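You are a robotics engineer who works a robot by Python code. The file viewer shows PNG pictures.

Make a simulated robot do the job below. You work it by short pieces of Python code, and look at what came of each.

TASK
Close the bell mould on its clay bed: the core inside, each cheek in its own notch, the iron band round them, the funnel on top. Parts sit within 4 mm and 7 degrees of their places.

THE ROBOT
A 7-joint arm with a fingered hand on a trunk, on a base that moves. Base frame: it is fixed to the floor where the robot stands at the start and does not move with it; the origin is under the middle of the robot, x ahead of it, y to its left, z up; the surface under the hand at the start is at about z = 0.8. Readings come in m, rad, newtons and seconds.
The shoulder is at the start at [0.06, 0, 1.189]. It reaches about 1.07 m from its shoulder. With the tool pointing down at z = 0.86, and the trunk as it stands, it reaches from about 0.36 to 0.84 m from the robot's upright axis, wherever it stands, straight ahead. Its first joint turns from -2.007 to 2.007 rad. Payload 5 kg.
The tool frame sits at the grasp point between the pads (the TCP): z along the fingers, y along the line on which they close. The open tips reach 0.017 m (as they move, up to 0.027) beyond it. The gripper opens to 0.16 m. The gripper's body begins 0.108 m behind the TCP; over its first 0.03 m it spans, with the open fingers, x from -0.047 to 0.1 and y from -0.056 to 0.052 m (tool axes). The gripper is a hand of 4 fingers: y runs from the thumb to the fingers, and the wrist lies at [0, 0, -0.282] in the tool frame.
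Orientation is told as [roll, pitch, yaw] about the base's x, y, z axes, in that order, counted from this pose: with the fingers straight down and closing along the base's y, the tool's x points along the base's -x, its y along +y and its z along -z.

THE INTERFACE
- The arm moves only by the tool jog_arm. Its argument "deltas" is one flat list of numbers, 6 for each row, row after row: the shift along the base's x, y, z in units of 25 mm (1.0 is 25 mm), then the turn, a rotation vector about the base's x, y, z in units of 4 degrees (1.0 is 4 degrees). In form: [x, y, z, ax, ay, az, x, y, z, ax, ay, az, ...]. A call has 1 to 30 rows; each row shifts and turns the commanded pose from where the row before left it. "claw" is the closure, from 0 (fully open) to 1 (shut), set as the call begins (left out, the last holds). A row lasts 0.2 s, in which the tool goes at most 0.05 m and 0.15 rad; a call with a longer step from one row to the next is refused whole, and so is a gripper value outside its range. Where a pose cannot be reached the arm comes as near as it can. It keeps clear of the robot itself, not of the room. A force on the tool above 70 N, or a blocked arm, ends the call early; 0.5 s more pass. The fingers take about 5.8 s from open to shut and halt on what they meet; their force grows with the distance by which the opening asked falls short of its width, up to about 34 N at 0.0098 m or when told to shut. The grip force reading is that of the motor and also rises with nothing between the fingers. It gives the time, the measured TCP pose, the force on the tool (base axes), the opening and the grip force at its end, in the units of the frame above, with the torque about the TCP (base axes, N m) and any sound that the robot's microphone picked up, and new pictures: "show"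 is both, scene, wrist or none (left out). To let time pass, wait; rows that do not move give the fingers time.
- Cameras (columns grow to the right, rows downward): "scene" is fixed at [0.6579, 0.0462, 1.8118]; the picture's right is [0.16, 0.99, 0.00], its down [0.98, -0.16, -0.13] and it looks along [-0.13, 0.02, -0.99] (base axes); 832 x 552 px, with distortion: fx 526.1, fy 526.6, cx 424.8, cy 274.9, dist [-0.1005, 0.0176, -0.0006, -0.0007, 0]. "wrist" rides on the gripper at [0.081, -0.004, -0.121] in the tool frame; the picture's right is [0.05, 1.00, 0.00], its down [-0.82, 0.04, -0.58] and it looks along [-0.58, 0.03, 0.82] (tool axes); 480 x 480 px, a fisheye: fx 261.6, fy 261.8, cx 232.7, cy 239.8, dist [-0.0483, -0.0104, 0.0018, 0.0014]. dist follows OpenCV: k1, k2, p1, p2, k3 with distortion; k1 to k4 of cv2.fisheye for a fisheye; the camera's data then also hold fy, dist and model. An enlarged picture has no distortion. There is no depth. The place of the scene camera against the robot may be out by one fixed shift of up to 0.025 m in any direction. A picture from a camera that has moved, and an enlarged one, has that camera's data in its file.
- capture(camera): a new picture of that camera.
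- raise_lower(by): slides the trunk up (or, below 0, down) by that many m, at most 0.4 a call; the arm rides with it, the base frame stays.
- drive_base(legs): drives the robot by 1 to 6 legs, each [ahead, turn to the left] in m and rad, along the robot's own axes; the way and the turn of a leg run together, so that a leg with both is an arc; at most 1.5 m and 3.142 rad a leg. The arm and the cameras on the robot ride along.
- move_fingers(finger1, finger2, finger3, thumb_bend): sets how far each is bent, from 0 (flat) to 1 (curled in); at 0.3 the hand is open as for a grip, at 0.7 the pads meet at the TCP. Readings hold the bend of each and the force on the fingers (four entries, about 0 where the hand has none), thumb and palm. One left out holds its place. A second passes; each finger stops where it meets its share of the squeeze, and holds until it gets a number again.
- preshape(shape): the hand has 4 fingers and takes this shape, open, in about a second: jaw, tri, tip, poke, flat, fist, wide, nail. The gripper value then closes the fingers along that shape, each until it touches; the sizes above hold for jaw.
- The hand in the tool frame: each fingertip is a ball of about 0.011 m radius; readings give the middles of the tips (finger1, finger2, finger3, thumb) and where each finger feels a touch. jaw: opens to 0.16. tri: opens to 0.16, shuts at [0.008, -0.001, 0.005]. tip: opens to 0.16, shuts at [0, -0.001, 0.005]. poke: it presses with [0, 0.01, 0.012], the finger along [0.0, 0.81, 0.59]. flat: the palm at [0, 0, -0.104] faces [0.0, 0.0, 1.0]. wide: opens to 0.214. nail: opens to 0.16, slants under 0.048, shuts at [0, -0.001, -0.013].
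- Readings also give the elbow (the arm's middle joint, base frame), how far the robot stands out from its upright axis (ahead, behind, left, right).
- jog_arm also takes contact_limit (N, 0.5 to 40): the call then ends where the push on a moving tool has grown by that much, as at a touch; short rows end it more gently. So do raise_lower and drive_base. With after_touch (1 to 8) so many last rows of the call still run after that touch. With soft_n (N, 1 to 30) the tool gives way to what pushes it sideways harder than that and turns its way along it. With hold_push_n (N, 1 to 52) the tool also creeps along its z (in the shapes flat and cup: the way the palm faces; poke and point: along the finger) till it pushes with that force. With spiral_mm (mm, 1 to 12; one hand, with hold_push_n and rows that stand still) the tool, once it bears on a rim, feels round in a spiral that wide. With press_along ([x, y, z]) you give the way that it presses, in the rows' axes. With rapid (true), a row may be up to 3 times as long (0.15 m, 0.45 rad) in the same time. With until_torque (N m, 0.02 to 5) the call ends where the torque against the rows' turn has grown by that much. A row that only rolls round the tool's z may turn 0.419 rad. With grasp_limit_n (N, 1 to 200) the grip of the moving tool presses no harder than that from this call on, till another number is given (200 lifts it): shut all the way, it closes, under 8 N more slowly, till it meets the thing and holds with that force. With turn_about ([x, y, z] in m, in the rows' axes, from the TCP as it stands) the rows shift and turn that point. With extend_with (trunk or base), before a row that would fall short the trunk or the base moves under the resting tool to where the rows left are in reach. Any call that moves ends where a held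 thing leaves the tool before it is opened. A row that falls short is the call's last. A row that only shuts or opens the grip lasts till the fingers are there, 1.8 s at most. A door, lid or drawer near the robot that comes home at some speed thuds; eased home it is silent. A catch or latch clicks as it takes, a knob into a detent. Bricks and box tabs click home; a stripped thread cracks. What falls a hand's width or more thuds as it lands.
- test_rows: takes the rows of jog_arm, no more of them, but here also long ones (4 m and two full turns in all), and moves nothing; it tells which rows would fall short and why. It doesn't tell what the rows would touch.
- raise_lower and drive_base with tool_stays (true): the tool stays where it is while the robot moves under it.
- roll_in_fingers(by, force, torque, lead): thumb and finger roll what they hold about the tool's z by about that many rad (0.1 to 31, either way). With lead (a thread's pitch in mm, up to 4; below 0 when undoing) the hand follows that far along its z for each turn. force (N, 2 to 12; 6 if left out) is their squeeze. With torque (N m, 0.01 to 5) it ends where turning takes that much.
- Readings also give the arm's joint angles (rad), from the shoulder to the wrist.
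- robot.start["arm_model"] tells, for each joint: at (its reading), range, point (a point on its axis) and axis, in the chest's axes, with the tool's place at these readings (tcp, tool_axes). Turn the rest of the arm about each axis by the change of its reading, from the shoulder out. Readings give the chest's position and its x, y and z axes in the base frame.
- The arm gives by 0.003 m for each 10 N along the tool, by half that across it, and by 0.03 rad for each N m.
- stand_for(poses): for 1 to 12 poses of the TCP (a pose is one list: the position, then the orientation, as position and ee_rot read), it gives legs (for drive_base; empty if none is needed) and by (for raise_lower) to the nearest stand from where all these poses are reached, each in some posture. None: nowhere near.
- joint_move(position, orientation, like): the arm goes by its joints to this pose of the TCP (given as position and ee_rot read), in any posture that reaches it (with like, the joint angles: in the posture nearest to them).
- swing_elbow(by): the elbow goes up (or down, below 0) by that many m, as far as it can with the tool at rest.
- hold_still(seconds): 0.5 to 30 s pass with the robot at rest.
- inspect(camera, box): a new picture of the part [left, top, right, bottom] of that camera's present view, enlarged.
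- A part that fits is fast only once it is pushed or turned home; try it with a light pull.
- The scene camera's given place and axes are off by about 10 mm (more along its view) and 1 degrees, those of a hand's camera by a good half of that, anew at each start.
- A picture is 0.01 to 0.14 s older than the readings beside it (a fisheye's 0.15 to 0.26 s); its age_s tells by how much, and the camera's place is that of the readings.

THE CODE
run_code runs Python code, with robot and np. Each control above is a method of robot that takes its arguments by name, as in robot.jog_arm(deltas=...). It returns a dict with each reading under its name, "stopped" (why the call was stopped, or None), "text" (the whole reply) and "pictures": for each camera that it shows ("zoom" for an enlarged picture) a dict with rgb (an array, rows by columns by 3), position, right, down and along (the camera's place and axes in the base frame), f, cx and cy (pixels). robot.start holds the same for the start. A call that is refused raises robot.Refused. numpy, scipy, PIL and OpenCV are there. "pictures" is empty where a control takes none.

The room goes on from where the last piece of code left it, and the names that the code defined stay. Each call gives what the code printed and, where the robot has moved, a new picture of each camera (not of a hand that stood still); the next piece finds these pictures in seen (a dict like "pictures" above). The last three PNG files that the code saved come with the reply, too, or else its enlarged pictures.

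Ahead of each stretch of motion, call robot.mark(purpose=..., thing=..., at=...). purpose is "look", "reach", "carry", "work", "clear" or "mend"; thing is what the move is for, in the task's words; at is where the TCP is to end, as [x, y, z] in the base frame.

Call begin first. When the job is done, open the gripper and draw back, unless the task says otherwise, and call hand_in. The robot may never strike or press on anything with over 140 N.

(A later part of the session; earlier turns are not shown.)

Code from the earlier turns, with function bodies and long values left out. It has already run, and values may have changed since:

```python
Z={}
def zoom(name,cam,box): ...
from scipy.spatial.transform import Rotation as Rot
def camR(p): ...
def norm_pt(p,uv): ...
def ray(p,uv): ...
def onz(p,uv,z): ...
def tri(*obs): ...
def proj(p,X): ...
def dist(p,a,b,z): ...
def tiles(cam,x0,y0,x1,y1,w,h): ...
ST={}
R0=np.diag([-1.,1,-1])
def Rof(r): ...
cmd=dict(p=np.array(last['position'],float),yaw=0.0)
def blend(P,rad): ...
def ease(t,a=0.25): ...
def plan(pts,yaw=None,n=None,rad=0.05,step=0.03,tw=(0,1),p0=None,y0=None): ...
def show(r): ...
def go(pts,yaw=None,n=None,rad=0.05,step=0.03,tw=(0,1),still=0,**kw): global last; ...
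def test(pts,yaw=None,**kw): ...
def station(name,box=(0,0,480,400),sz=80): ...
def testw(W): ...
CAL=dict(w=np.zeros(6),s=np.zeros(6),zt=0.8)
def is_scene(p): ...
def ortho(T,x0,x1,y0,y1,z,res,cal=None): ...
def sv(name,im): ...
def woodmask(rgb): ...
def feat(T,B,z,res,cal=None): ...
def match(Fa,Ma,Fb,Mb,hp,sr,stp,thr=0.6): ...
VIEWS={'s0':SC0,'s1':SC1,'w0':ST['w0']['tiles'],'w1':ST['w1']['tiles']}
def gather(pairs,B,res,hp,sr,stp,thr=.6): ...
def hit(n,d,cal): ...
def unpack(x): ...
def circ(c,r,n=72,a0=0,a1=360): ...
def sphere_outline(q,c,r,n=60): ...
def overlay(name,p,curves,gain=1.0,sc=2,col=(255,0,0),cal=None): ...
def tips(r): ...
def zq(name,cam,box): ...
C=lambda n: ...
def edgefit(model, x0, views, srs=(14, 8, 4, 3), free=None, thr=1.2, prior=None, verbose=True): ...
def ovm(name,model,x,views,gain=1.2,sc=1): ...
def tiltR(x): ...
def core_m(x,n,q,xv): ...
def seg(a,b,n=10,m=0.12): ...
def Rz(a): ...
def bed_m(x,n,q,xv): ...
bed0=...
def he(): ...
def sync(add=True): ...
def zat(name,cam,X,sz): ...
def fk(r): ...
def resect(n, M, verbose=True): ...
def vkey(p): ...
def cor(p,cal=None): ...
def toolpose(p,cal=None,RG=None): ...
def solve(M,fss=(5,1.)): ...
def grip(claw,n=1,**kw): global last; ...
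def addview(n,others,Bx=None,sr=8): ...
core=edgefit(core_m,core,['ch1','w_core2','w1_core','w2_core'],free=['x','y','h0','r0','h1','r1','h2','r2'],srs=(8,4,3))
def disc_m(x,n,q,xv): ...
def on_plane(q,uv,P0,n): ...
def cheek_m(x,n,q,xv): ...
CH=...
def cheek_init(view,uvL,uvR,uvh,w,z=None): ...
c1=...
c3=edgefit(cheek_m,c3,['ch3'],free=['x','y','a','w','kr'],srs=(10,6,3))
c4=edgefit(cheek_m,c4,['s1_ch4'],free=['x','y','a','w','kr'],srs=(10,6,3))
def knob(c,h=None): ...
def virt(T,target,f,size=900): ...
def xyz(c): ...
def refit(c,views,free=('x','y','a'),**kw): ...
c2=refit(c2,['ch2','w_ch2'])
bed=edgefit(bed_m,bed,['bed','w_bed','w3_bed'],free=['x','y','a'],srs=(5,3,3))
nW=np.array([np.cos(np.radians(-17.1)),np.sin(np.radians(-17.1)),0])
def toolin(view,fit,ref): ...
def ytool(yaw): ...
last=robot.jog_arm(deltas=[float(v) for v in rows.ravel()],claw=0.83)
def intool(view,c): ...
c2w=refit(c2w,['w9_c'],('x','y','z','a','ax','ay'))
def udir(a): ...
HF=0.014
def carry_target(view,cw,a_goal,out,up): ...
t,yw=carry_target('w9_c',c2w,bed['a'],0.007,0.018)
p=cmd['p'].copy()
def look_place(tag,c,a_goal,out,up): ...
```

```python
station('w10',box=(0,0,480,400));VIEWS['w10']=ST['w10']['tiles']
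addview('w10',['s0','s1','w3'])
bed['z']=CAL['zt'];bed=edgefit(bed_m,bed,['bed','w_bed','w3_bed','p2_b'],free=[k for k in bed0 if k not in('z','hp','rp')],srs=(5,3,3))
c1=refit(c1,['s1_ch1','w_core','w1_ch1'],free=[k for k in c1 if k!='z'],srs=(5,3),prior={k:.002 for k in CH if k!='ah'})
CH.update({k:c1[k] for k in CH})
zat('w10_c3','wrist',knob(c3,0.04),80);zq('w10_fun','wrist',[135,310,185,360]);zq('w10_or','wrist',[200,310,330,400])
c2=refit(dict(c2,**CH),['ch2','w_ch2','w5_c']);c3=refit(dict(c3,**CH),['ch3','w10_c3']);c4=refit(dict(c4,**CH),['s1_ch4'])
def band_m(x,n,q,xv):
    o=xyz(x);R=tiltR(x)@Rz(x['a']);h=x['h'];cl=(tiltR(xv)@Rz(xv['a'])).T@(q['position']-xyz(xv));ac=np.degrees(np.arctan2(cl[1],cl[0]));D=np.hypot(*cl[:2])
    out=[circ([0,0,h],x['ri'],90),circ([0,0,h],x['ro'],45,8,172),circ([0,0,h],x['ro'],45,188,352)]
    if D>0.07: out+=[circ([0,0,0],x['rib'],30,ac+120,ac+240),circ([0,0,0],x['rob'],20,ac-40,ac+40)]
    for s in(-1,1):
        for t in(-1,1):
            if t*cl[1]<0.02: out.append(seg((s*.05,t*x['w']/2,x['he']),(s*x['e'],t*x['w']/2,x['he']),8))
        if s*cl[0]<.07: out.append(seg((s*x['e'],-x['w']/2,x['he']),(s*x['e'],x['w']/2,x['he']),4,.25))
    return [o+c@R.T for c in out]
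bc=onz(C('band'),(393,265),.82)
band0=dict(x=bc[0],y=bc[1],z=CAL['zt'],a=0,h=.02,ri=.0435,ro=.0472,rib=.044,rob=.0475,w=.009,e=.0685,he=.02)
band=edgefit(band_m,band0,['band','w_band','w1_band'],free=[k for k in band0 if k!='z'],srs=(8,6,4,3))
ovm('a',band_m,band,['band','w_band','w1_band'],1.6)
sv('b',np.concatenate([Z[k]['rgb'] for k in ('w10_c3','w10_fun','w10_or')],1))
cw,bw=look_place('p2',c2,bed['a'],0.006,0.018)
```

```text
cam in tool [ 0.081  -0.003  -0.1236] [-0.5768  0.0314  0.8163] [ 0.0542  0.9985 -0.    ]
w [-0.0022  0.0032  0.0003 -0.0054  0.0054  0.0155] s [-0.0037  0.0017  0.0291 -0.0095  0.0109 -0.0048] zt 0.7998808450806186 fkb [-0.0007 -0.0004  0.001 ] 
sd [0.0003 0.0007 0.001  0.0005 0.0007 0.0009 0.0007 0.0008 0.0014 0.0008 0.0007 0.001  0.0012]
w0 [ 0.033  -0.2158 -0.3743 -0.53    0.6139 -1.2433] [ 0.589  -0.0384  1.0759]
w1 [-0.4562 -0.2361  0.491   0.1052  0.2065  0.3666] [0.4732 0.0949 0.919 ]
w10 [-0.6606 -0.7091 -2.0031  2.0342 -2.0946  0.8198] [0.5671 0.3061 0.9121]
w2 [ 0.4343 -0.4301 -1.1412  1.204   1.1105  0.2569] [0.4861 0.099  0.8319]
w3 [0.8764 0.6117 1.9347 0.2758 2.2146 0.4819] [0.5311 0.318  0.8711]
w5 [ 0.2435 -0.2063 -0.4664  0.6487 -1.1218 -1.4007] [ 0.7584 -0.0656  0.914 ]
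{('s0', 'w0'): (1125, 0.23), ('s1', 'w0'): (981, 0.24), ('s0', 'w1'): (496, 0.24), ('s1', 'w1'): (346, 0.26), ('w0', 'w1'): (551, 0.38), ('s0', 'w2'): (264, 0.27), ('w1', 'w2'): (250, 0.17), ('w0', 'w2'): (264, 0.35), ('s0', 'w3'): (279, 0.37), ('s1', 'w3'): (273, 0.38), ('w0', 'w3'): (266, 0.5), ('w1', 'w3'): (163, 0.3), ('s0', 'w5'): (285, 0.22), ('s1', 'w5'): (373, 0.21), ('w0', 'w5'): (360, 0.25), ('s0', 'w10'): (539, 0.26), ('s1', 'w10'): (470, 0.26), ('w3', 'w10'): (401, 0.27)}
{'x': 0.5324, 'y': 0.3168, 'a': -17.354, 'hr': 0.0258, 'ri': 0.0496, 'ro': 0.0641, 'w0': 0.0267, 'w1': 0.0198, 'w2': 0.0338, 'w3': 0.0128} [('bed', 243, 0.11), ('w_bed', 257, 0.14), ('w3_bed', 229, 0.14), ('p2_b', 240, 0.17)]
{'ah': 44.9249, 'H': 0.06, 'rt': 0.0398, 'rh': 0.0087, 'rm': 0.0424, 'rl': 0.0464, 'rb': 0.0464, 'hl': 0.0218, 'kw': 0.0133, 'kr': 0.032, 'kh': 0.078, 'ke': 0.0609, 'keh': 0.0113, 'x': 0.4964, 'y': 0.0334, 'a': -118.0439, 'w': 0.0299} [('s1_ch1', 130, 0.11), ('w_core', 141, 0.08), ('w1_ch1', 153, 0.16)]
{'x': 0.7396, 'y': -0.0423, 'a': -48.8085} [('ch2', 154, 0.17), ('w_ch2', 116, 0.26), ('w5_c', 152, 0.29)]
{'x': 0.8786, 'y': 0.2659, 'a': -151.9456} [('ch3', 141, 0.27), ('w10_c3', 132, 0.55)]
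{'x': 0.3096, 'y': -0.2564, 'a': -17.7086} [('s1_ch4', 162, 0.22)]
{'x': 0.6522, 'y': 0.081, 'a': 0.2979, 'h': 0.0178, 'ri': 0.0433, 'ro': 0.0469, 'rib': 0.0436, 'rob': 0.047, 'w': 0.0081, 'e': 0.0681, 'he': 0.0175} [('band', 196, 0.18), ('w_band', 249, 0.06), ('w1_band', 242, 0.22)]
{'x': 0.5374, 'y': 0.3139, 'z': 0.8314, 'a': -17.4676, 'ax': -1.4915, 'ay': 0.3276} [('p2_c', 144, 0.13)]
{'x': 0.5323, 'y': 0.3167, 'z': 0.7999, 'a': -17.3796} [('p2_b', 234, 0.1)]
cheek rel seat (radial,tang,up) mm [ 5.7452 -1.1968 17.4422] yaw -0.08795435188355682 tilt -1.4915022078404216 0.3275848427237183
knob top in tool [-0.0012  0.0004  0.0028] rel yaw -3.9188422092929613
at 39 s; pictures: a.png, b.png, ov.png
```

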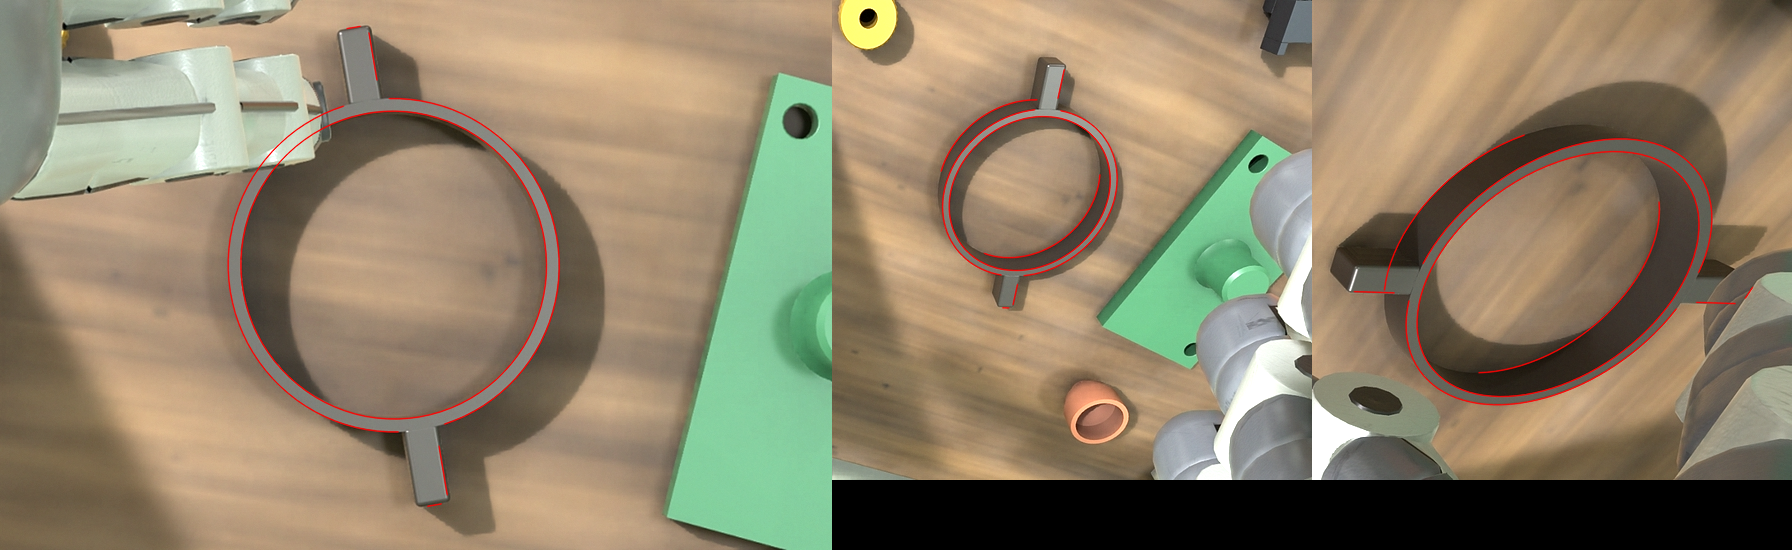

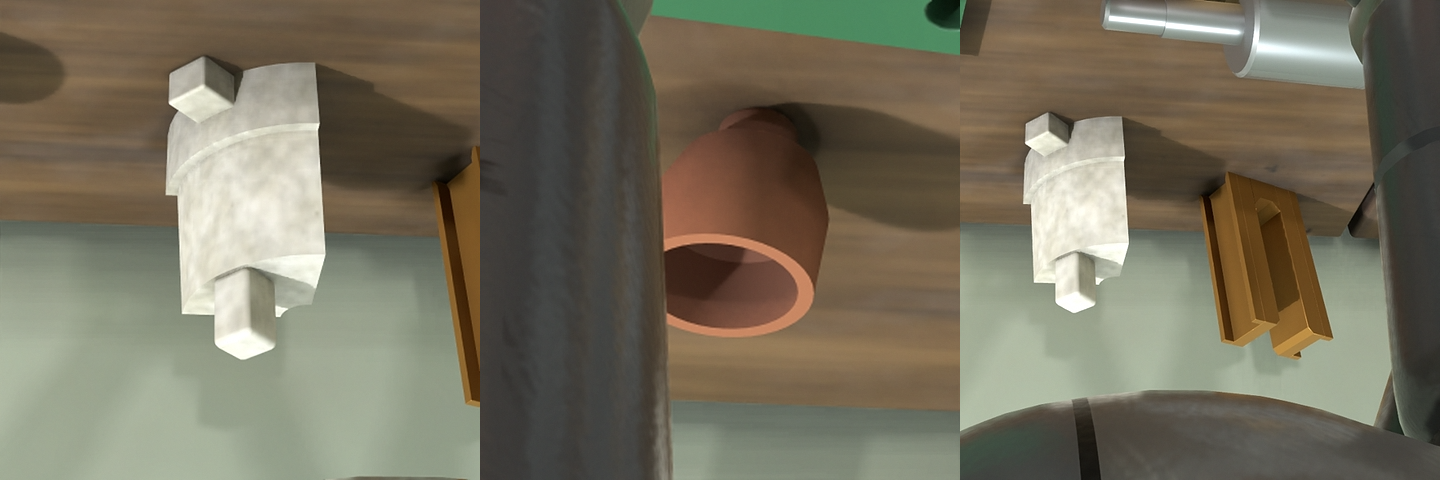

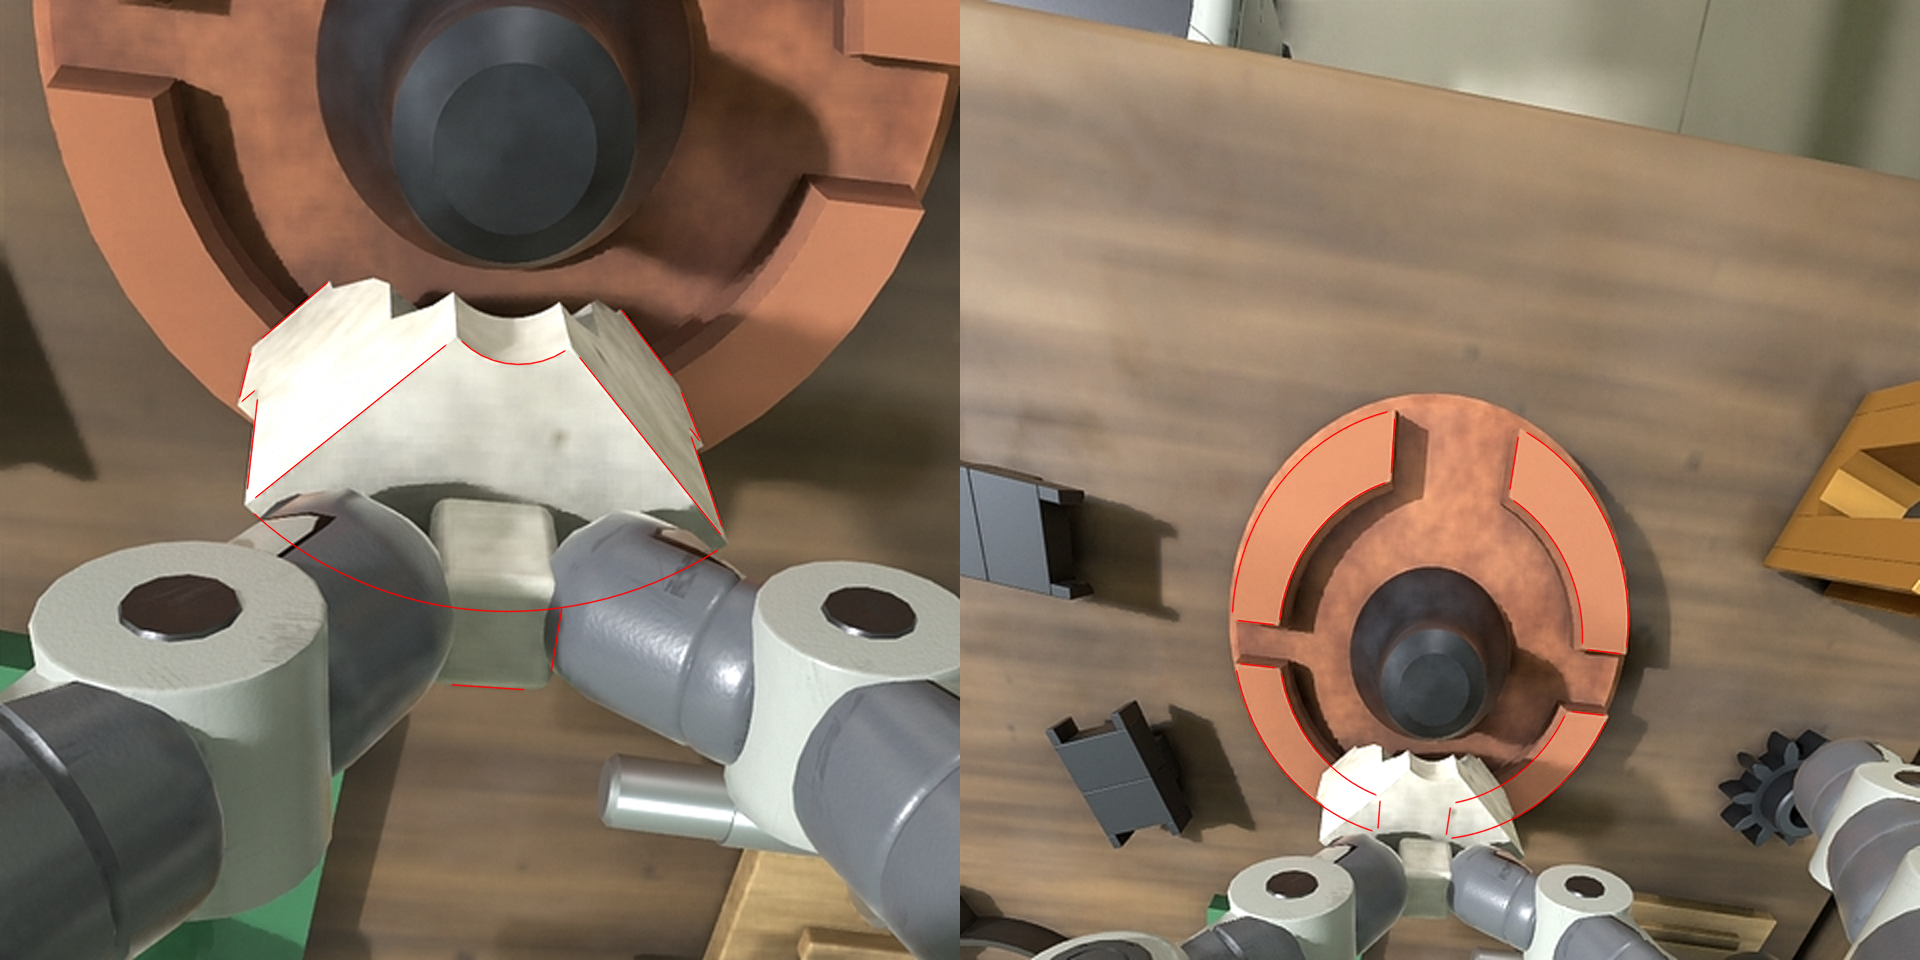

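```python
cmd['tilt']=np.zeros(2)
def Rcmd(yaw,tilt): return Rot.from_rotvec(np.radians([tilt[0],tilt[1],0]))*Rot.from_euler('z',yaw,degrees=True)
def plan2(pts,yaw,n,rad,step,tw,tilt,ttw=None):
    rows,P,Y=plan(pts,yaw,n,rad,step,tw);ttw=ttw or tw
    tilt=cmd['tilt'] if tilt is None else np.array(tilt,float)
    t=np.linspace(0,1,len(P));e=ease((t-ttw[0])/(ttw[1]-ttw[0]),0.2)
    Rs=[Rcmd(y,cmd['tilt']+(tilt-cmd['tilt'])*k) for y,k in zip(Y,e)]
    rows[:,3:]=[np.degrees((b*a.inv()).as_rotvec())/4 for a,b in zip(Rs[:-1],Rs[1:])]
    return rows,P,Y,tilt,Rs
def go(pts,yaw=None,n=None,rad=0.05,step=0.03,tw=(0,1),still=0,tilt=None,ttw=None,**kw):
    global last
    rows,P,Y,tilt,_=plan2(pts,yaw,n,rad,step,tw,tilt,ttw)
    if still: rows=np.r_[rows,np.zeros((still,6))]
    last=robot.jog_arm(deltas=[float(x) for x in rows.ravel()],**kw)
    cmd['p']=np.array(last['position'],float) if last['stopped'] else P[-1].copy()
    cmd['yaw']=float(Y[-1]);cmd['tilt']=tilt
    brief(last);return last
def brief(r): print('\n'.join(l for l in r['text'].split('\n') if not l.startswith(('chest','stands','trunk','elbow','robot x'))))
def grip(claw,n=1,**kw):
    global last
    last=robot.jog_arm(deltas=[0.]*6*n,claw=claw,**kw);brief(last);return last
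def seat_pose(view,cw,bw,a_goal):
    pos,Rt=toolpose(Z[view]);a=a_goal+bw['a']-bed['a'];da=(a-cw['a']+180)%360-180
    dR=Rz(cw['a']+da)@(tiltR(cw)@Rz(cw['a'])).T
    sh=xyz(bed)-xyz(bw);cmd['p']=pos+sh
    return xyz(bed)+[0,0,HF]+dR@(pos-xyz(cw)),cmd['yaw']+da,cmd['tilt']-[cw['ax'],cw['ay']]
S,yw,tl=seat_pose('p2_c',cw,bw,bed['a']);u=udir(bed['a']);print(cmd,S,yw,tl)
go([S+0.0006*u+[0,0,0.0125],S+0.0005*u+[0,0,-0.0005]],yw,n=8,rad=0.003,tw=(0,0.45),tilt=tl,contact_limit=8,still=2)
cw,bw=look_place('q2',c2,bed['a'],0.0005,0.0)
```

```text
{'p': array([0.5672, 0.3063, 0.9121]), 'yaw': -13.577871861346427, 'tilt': array([0., 0.])} [0.5616 0.3071 0.8946] -13.489917509462874 [ 1.4915 -0.3276]
time_s: 41.2
position: [0.5627, 0.3061, 0.8974]
ee_rot: [0.026, 0.002, -0.237]
force: [-1.3, -1.0, 4.4]
mean force: [-1.18, -0.6, 4.68]
moment: [-0.02, -0.01, 0.01]
opening: 0.0099
gripper_force: 14.4
shape: tip
bend: [0.27, 0.68, 0.27, 0.67]
finger forces: [0.1, 13.0, 0.0, 0.0, 14.0, 0.0]
fingertips: [[0.0303, 0.0949, 0.0055], [-0.0005, 0.0147, 0.0057], [-0.0298, 0.0946, 0.0059], [0.001, -0.0173, 0.0041]]
touch: [-, [0.0009, 0.0075, 0.0057], -, [-0.0012, -0.0069, 0.0044]]
joint angles: [-0.358, 0.764, 0.241, 1.665, -0.442, 0.841, -0.855]
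joints allow a turn about the tool's z of: [5.411, -2.443]
{'x': 0.5329, 'y': 0.3162, 'z': 0.8162, 'a': -17.5531, 'ax': 0.0372, 'ay': 0.0776} [('q2_c', 142, 0.17)]
{'x': 0.532, 'y': 0.3168, 'z': 0.8, 'a': -17.3278} [('q2_b', 246, 0.11)]
cheek rel seat (radial,tang,up) mm [ 0.9936 -0.2445  2.1924] yaw -0.22528648426696662 tilt 0.03723635669505398 0.07759232797483467
knob top in tool [-0.0011  0.0003  0.0023] rel yaw -3.8982369089594897
at 41 s; pictures: scene, wrist, ov.png
```

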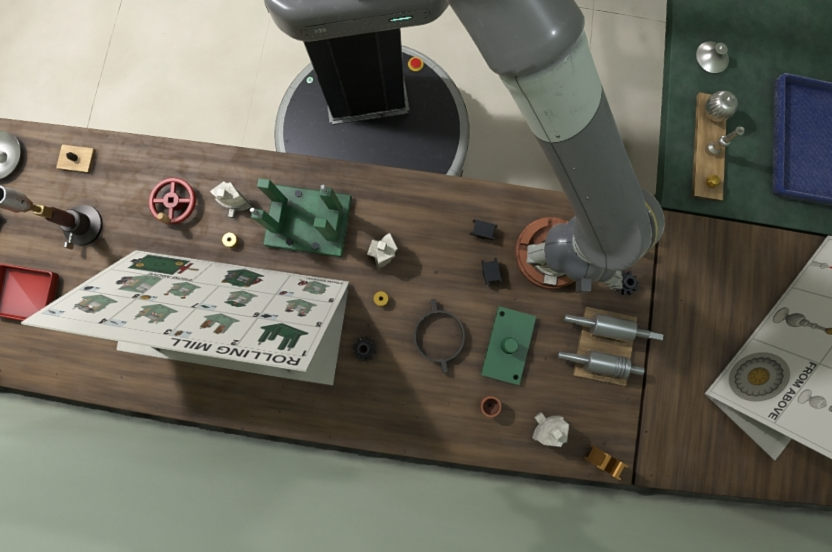

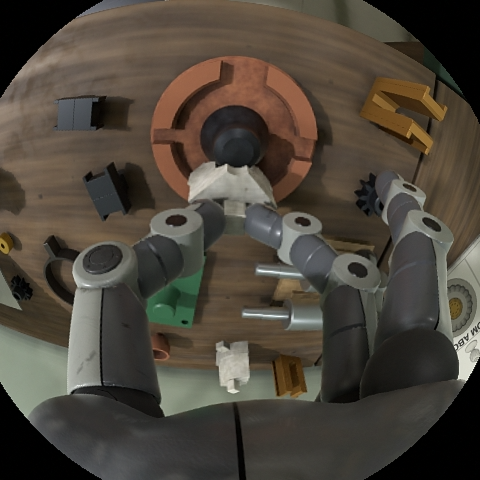

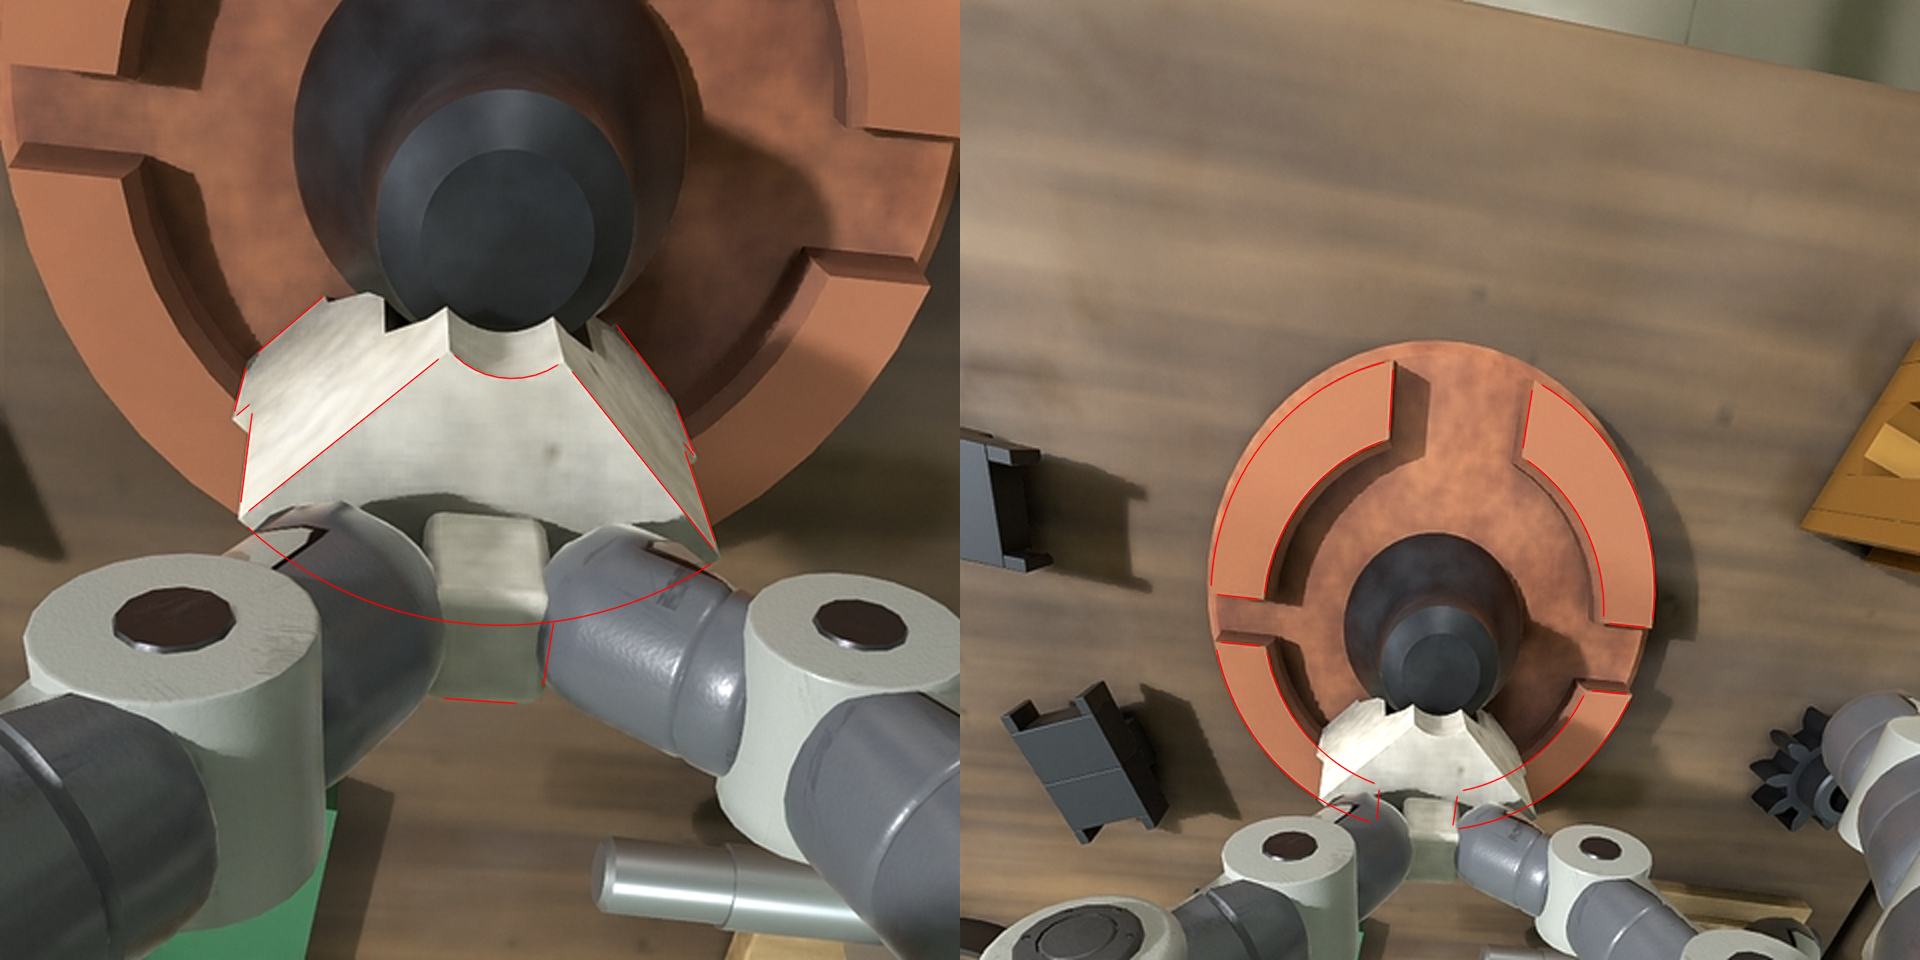

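```python
q=C('q2_c');o=xyz(bw)
for k,s,uv in [(3,1,(146,155)),(3,1,(123,180)),(3,1,(22,142)),(1,-1,(803,248)),(1,-1,(907,256))]:
    R=Rz(bw['a']+90*k);X=on_plane(q,np.array(uv)/2,o+R@[0,s*bed['w%d'%k]/2,0],R[:,1]);print(k,R.T@(X-o),np.hypot(*(X-o)[:2]))
g=edgefit(core_m,dict(core,x=bed['x'],y=bed['y'],z=CAL['zt']+.015),['s5_bed','p2_b','p2_c'],free=['x','y','z'],srs=(5,3))
HF=0.016
def test2(pts,yaw=None,n=None,rad=0.05,step=0.03,tw=(0,1),tilt=None,ttw=None):
    rows,P,Y,tl,Rs=plan2(pts,yaw,n,rad,step,tw,tilt,ttw)
    print(len(rows),'rows, max step',np.linalg.norm(rows[:,:3],axis=1).max()*.025,np.linalg.norm(rows[:,3:],axis=1).max()*4)
    print(robot.test_rows(deltas=[float(x) for x in rows.ravel()])['text']);clear(P,Rs)
# rough hand model (spheres) against the room
HS=[((0,.027,.006),.014),((0,-.03,.004),.016),((0,-.04,-.021),.019),((0,-.061,-.056),.021),((0,.043,-.015),.017),((0,.056,-.054),.019),((0,-.05,-.085),.02)]
for sx in(-.03,.03): HS+=[((sx,.125,-.015),.015),((sx,.112,-.04),.018),((sx,.088,-.062),.02),((sx,.06,-.085),.02),((sx,.095,.006),.014)]
HS+=[((0,0,-.14),.066),((0,0,-.19),.055),((0,0,-.235),.055),((0,0,-.29),.075),((.085,0,-.124),.018),((.06,0,-.15),.02),((-.058,0,-.15),.016)]
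def capsule(p,a,b):
    a,b=np.array(a),np.array(b);t=np.clip((p-a)@(b-a)/((b-a)@(b-a)),0,1);return np.linalg.norm(p-a-t*(b-a))
def rect(p,o,u,v):
    o,u,v=map(np.array,(o,u,v));return np.linalg.norm(p-o-np.clip((p-o)@u/(u@u),0,1)*u-np.clip((p-o)@v/(v@v),0,1)*v)
def col(x,y,top,r): return lambda p:np.hypot(max(0,np.hypot(p[0]-x,p[1]-y)-r),max(0,p[2]-top))
OB=dict(wall=lambda p:0.840-nW@p,sign=lambda p:rect(p,(.5254,-.0702,.803),(.1464,-.0436,.261),(-.124,-.403,0))-.004,
 post1=col(.439,-.087,.938,.013),post2=col(.390,-.071,.938,.013),stud2=col(.390,-.071,.97,.004),post3=col(.408,-.189,.938,.013),stud3=col(.408,-.189,.97,.004),post4=col(.357,-.174,.938,.013),
 wheel=col(.36,-.389,.865,.008),orangeA=col(.515,.459,.875,.036),orangeB=col(.92,.335,.88,.036),rollers=col(.70,.42,.855,.075))
def clear(P,Rs,extra=()):
    best={}
    for i,(p,R) in enumerate(zip(P,Rs)):
        A=R.as_matrix()@R0
        for c,r in list(HS)+list(extra):
            X=p+A@np.array(c)
            for k,f in OB.items():
                d=f(X)-r
                if k not in best or d<best[k][0]: best[k]=(round(float(d),3),i,c)
    print(sorted(best.items(),key=lambda kv:kv[1][0])[:5])
cmd['p']=toolpose(Z['q2_c'])[0]+xyz(bed)-xyz(bw)+[0,0,-0.002];p=cmd['p'].copy();print(p)
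k=knob(c1)
test2([(p[0],p[1],0.945),(k[0],k[1],0.945),(k[0],k[1],0.91)],c1['a']+180,n=17,rad=[0.035,0.03],tw=(0.1,0.9),tilt=(0,0))
clear([knob(c1,0.081)],[Rcmd(c1['a']+180,(0,0))])
```

```text
3 [0.0477 0.0064 0.0131] 0.04816748850817312
3 [0.0486 0.0064 0.0268] 0.049045117120919086
3 [0.0648 0.0064 0.0128] 0.06509983614062047
1 [ 0.0478 -0.0099  0.014 ] 0.048860714614499104
1 [ 0.0642 -0.0099  0.0128] 0.06492425322193317
{'x': 0.533, 'y': 0.3167, 'z': 0.8159} [('s5_bed', 208, 0.24), ('p2_b', 207, 0.23), ('p2_c', 178, 0.28)]
[0.5627 0.3065 0.8943]
17 rows, max step 0.029284710354206697 6.935794911414861
every row is in reach
fingertips at the last pose, as now bent (base frame): [[0.383, 0.023, 0.905], [0.468, 0.011, 0.904], [0.411, 0.076, 0.905], [0.496, -0.004, 0.906]]
[('orangeA', (0.021, 0, (0.03, 0.095, 0.006))), ('rollers', (0.025, 0, (-0.03, 0.095, 0.006))), ('stud2', (0.062, 17, (0.085, 0, -0.124))), ('post2', (0.065, 17, (0.03, 0.088, -0.062))), ('sign', (0.073, 17, (0, -0.061, -0.056)))]
[('stud2', (0.041, 0, (0.085, 0, -0.124))), ('post1', (0.049, 0, (0.085, 0, -0.124))), ('post2', (0.054, 0, (0.03, 0.06, -0.085))), ('sign', (0.06, 0, (0, -0.061, -0.056))), ('stud3', (0.107, 0, (0.085, 0, -0.124)))]
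at 41 s; pictures: scene, wrist
```

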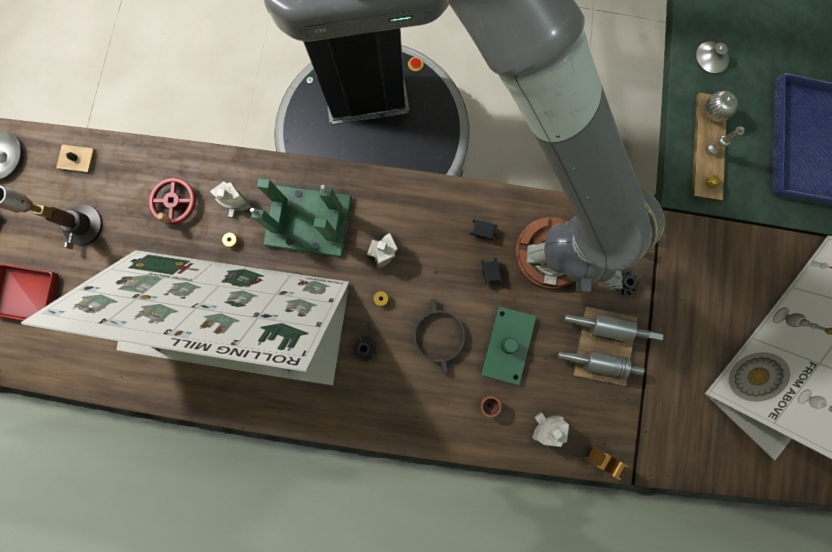

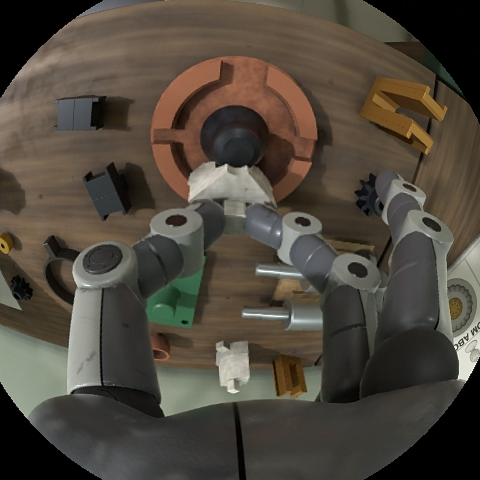

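```python
def release(claw,up,n=4):
    global last
    rows=np.zeros((n,6));rows[0,2]=up*0.7/0.025;rows[1,2]=up*0.3/0.025
    last=robot.jog_arm(deltas=[float(v) for v in rows.ravel()],claw=claw);brief(last);cmd['p']=cmd['p']+[0,0,up]
robot.mark(purpose='clear',thing='cheek',at=[float(p[0]),float(p[1]),0.93])
release(0.81,0.003)
robot.mark(purpose='reach',thing='cheek',at=[float(v) for v in knob(c1,0.081)])
k=knob(c1)+0.0004*ytool(c1['a']+180)-0.001*udir(c1['a'])
go([(p[0],p[1],0.945),(k[0],k[1],0.945),(k[0],k[1],0.905)],c1['a']+180,n=17,rad=[0.03,0.03],tw=(0.12,0.9),tilt=(0,0),still=1)
def look_pick(tag,c,sz=140):
    zat(tag,'wrist',knob(c,0.045),sz)
    cw=refit(c,[tag],('x','y','z','a'),srs=(16,10,6,3));intool(tag,cw)
    pos,e=toolin(tag,cw,c);ovm('ov',cheek_m,cw,[tag],1.0,2)
    return pos,float(e[2]+360*round((cmd['yaw']-e[2])/360))
pos,yw=look_pick('a1',c1)
def check_scene(tag,placed):
    zq(tag,'scene',[505,200,610,300]);b=edgefit(bed_m,dict(bed,pin=0),[tag],free=['x','y','a'],srs=(5,3,2));cur=[]
    for c,k in placed:
        a=bed['a']+90*k;X=xyz(b)+udir(a)*0.0007
        f=edgefit(cheek_m,dict(c,x=X[0],y=X[1],z=CAL['zt']+HF,a=a,ax=0,ay=0),[tag],free=['x','y','a'],srs=(5,3,2),verbose=False)
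        print('notch',k,'radial,tang mm',(Rz(a).T@(xyz(f)-xyz(b)))[:2]*1000,'yaw',f['a']-a);cur+=cheek_m(f,0,C(tag),f)
    sv('sc',np.concatenate([Z[tag]['rgb'][:,130:700],overlay(None,Z[tag],cur,1,1)[:,130:700]],1))
check_scene('s6',[(c2,0)])
```

```text
time_s: 42.5
position: [0.5628, 0.306, 0.8975]
ee_rot: [0.025, 0.004, -0.237]
force: [0.5, 0.5, -0.8]
mean force: [-0.09, -0.09, 0.21]
moment: [0.0, 0.0, 0.0]
opening: 0.03
gripper_force: 0.0
shape: tip
bend: [0.07, 0.62, 0.07, 0.62]
finger forces: [0.0, 0.0, 0.1, 0.0, 0.0, 0.0]
fingertips: [[0.0304, 0.1184, -0.0086], [0.0002, 0.0254, 0.0072], [-0.0301, 0.1189, -0.0107], [0.0002, -0.0277, 0.0038]]
joint angles: [-0.358, 0.764, 0.241, 1.665, -0.442, 0.843, -0.857]
joints allow a turn about the tool's z of: [5.411, -2.443]
time_s: 46.2
position: [0.48, 0.0059, 0.9046]
ee_rot: [0.002, 0.004, 1.082]
force: [-0.8, 0.5, -0.1]
moment: [0.02, 0.0, -0.03]
opening: 0.0303
gripper_force: 0.1
shape: tip
bend: [0.01, 0.62, 0.03, 0.62]
finger forces: [0.0, 0.1, 0.0, 0.1, 0.0, 0.1]
fingertips: [[0.0297, 0.1248, -0.015], [0.0002, 0.0254, 0.0072], [-0.0295, 0.1224, -0.0119], [0.0002, -0.0277, 0.0038]]
joint angles: [0.4, 0.506, 0.464, 2.208, -0.604, 0.604, -2.398]
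joints allow a turn about the tool's z of: [6.283, -0.873]
{'x': 0.4972, 'y': 0.0337, 'z': 0.7979, 'a': -118.1332} [('a1', 127, 0.22)]
knob top in tool [ 0.0012 -0.0014  0.0284] rel yaw 179.95466059773656
tool [0.4807 0.0069 0.9063] [ 0.1053  0.0899 62.0014] cmd {'p': array([0.4814, 0.0062, 0.905 ]), 'yaw': 61.9560975390923, 'tilt': array([0., 0.])}
{'x': 0.5323, 'y': 0.3168, 'a': -17.3872} [('s6', 266, 0.14)]
notch 0 radial,tang mm [ 0.9067 -0.224 ] yaw -0.44658885407437765
at 46 s; pictures: scene, wrist, ov.png, sc.png
```

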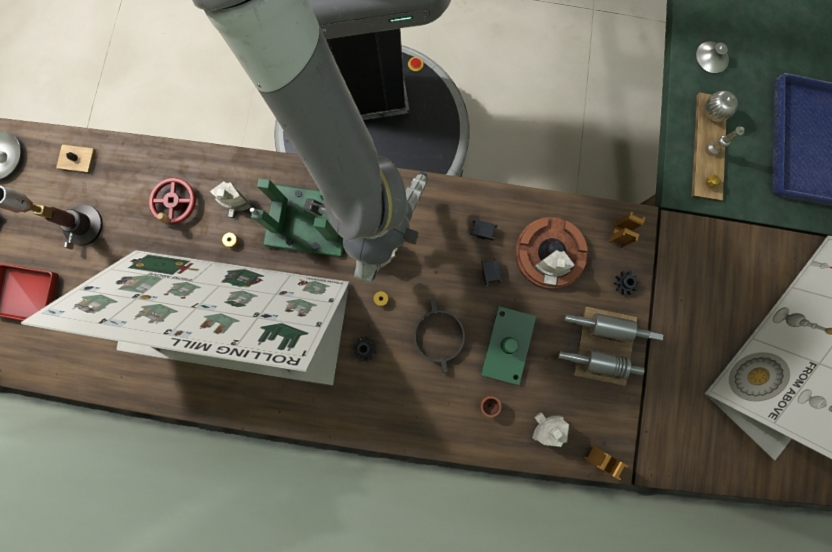

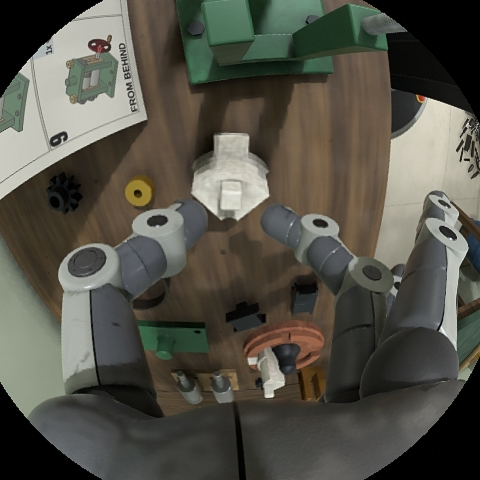

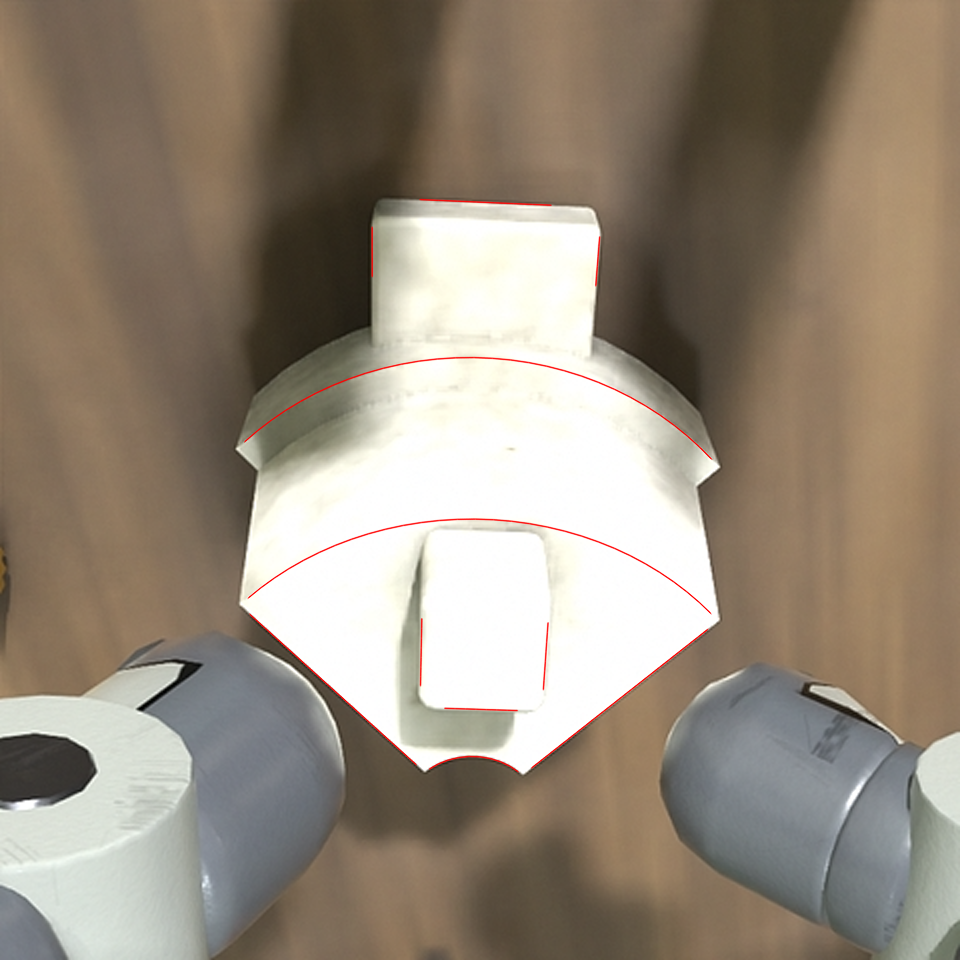

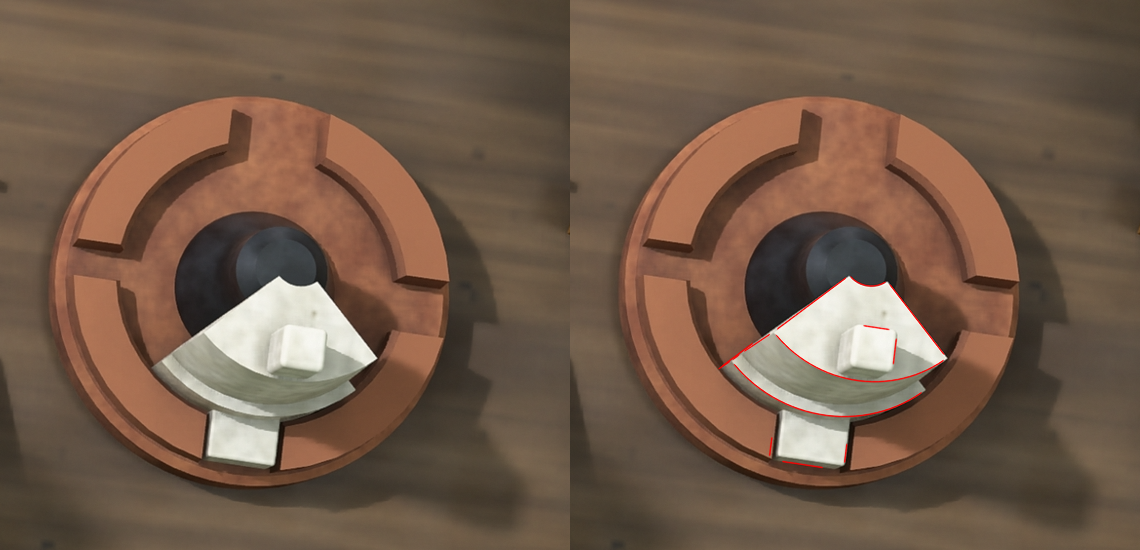

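```python
cmd['p']=pos;cmd['yaw']=yw
t=knob(c1,0.0813)+0.0004*ytool(c1['a']+180)-0.001*udir(c1['a'])
go([t],c1['a']+180,n=5,still=1)
pos,yw=look_pick('b1',c1,160)
```

```text
time_s: 47.5
position: [0.4814, 0.0041, 0.8791]
ee_rot: [0.004, 0.001, 1.08]
force: [-0.3, -0.4, -0.4]
moment: [-0.02, 0.02, -0.02]
opening: 0.0303
gripper_force: 0.0
shape: tip
bend: [0.01, 0.62, 0.03, 0.62]
finger forces: [0.0, 0.1, 0.0, 0.0, 0.0, 0.0]
fingertips: [[0.0297, 0.1248, -0.015], [0.0002, 0.0254, 0.0072], [-0.0295, 0.1224, -0.0119], [0.0002, -0.0277, 0.0038]]
joint angles: [0.363, 0.564, 0.417, 2.203, -0.639, 0.543, -2.339]
joints allow a turn about the tool's z of: [6.283, -1.047]
{'x': 0.4966, 'y': 0.0337, 'z': 0.7982, 'a': -117.9276} [('b1', 129, 0.21)]
knob top in tool [ 0.0001 -0.0001  0.0032] rel yaw -179.83810915588168
tool [0.4814 0.0053 0.8811] [ 0.1372  0.1404 61.7942] cmd {'p': array([0.4814, 0.0062, 0.8812]), 'yaw': 61.9560975390923, 'tilt': array([0., 0.])}
at 48 s; pictures: scene, wrist, ov.png
```

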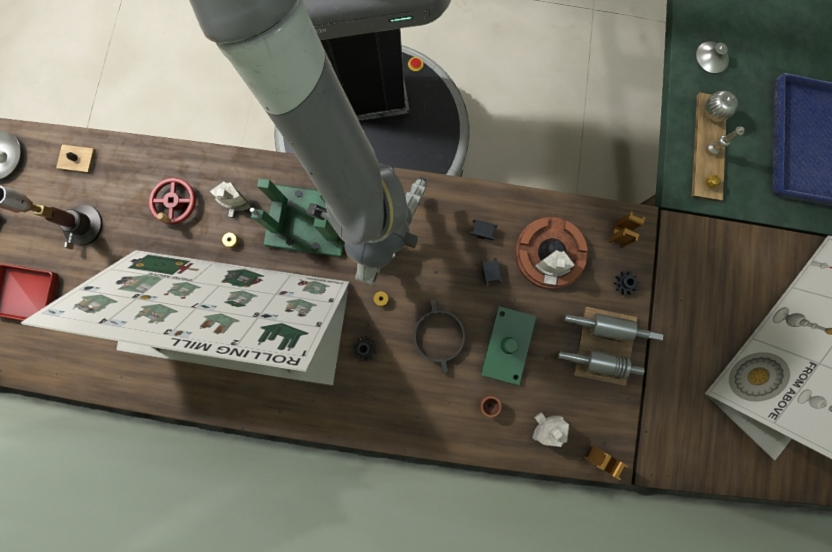

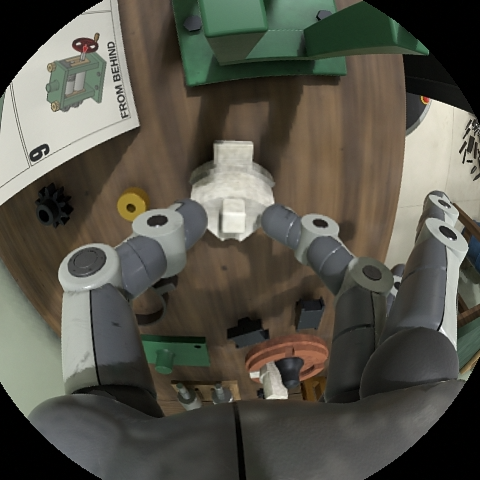

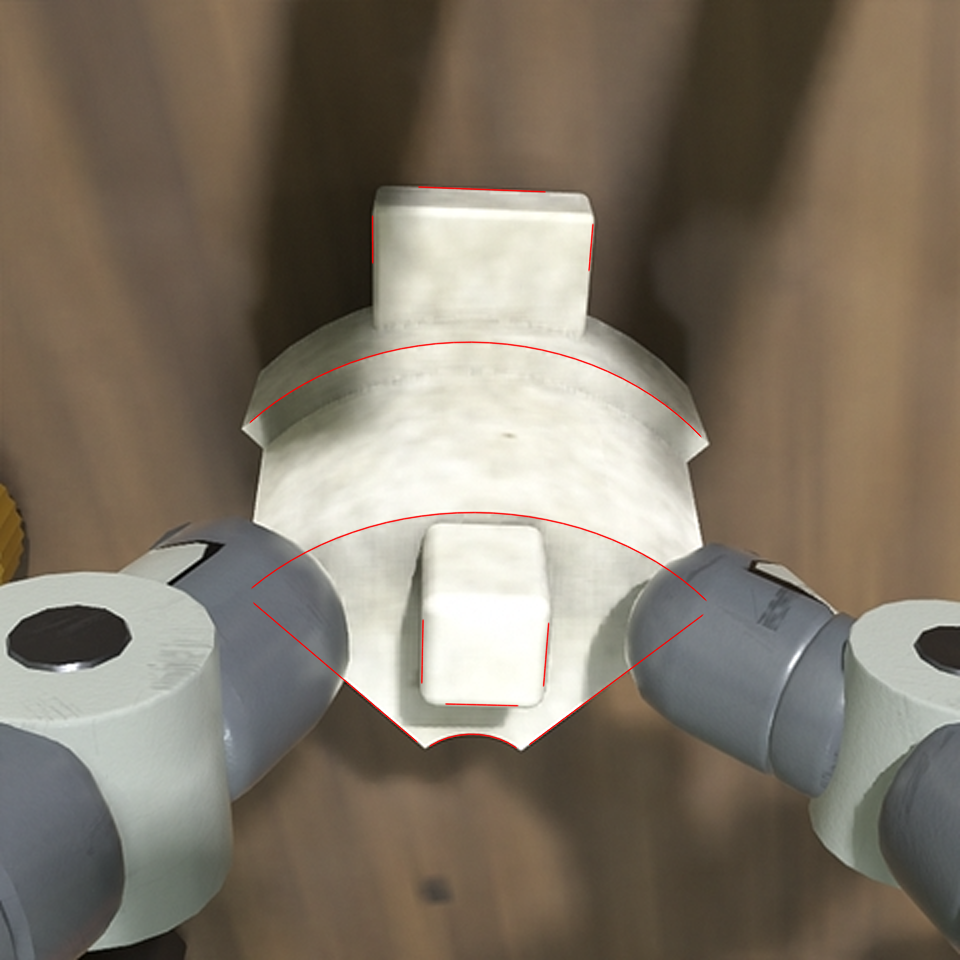

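```python
cmd['p']=pos;cmd['yaw']=yw
grip(1.0,grasp_limit_n=14)
zat('g1','wrist',knob(c1,0.045),160);cw=refit(dict(c1,ax=0,ay=0),['g1'],('x','y','z','a','ax','ay'));intool('g1',cw)
assert 0.007<last['opening']<0.013 and last['gripper_force']>10
a1=bed['a']-180
t,yw=carry_target('g1',cw,a1,0.006,0.016);print(t,yw)
robot.mark(purpose='carry',thing='cheek',at=[float(v) for v in carry_target('g1',cw,a1,0.0005,0)[0]])
p=cmd['p'].copy()
go([(p[0],p[1],0.96),(t[0]-0.003,t[1],0.96),t],yw,n=18,rad=[0.05,0.035],tw=(0.15,0.85),still=1)
cw,bw=look_place('p1',c1,a1,0.006,0.016)
```

```text
time_s: 49.2
position: [0.4814, 0.0042, 0.8791]
ee_rot: [0.002, 0.001, 1.08]
force: [-0.1, 0.6, 0.6]
mean force: [-0.16, 0.15, 0.24]
moment: [0.0, -0.02, -0.01]
opening: 0.0084
gripper_force: 14.1
shape: tip
bend: [0.14, 0.68, 0.14, 0.68]
finger forces: [0.0, 13.3, 0.0, 0.0, 13.8, 0.1]
fingertips: [[0.0306, 0.1098, -0.0037], [0.0005, 0.0134, 0.0057], [-0.0298, 0.1102, -0.0025], [0.0001, -0.0172, 0.0049]]
touch: [-, [0.0003, 0.0066, 0.0066], -, [-0.0001, -0.0079, 0.0052]]
joint angles: [0.361, 0.562, 0.417, 2.204, -0.639, 0.543, -2.337]
joints allow a turn about the tool's z of: [6.283, -1.047]
{'x': 0.4963, 'y': 0.0334, 'z': 0.8002, 'a': -117.8085, 'ax': -0.3192, 'ay': 0.1391} [('g1', 122, 0.3)]
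knob top in tool [ 0.0001 -0.      0.0011] rel yaw -179.73031512761614
[0.4962 0.3281 0.9109] -17.7513273072392
time_s: 53.2
position: [0.4957, 0.3263, 0.9098]
ee_rot: [0.003, 0.004, -0.306]
force: [0.0, 0.1, -0.6]
moment: [0.01, 0.03, 0.0]
opening: 0.0084
gripper_force: 13.9
shape: tip
bend: [0.26, 0.68, 0.2, 0.68]
finger forces: [0.1, 13.2, 0.1, 0.0, 14.1, 0.0]
fingertips: [[0.0305, 0.0962, 0.0043], [0.0005, 0.0134, 0.0057], [-0.0302, 0.1033, 0.0014], [0.0001, -0.0172, 0.0049]]
touch: [-, [-0.0006, 0.0078, 0.0059], -, [0.0007, -0.0084, 0.0053]]
joint angles: [-0.429, 0.672, 0.269, 1.806, -0.463, 0.808, -0.641]
joints allow a turn about the tool's z of: [5.236, -2.793]
{'x': 0.5267, 'y': 0.3182, 'z': 0.8294, 'a': -197.7662, 'ax': -0.6719, 'ay': 0.4993} [('p1_c', 125, 0.46)]
{'x': 0.5326, 'y': 0.317, 'z': 0.7984, 'a': -17.1875} [('p1_b', 198, 0.42)]
cheek rel seat (radial,tang,up) mm [ 5.9696  0.5954 15.0485] yaw -0.5786661488929816 tilt -0.6718687596449848 0.49931303578926306
knob top in tool [0.0003 0.0007 0.001 ] rel yaw 179.72143975324553
at 53 s; pictures: scene, wrist, ov.png
```

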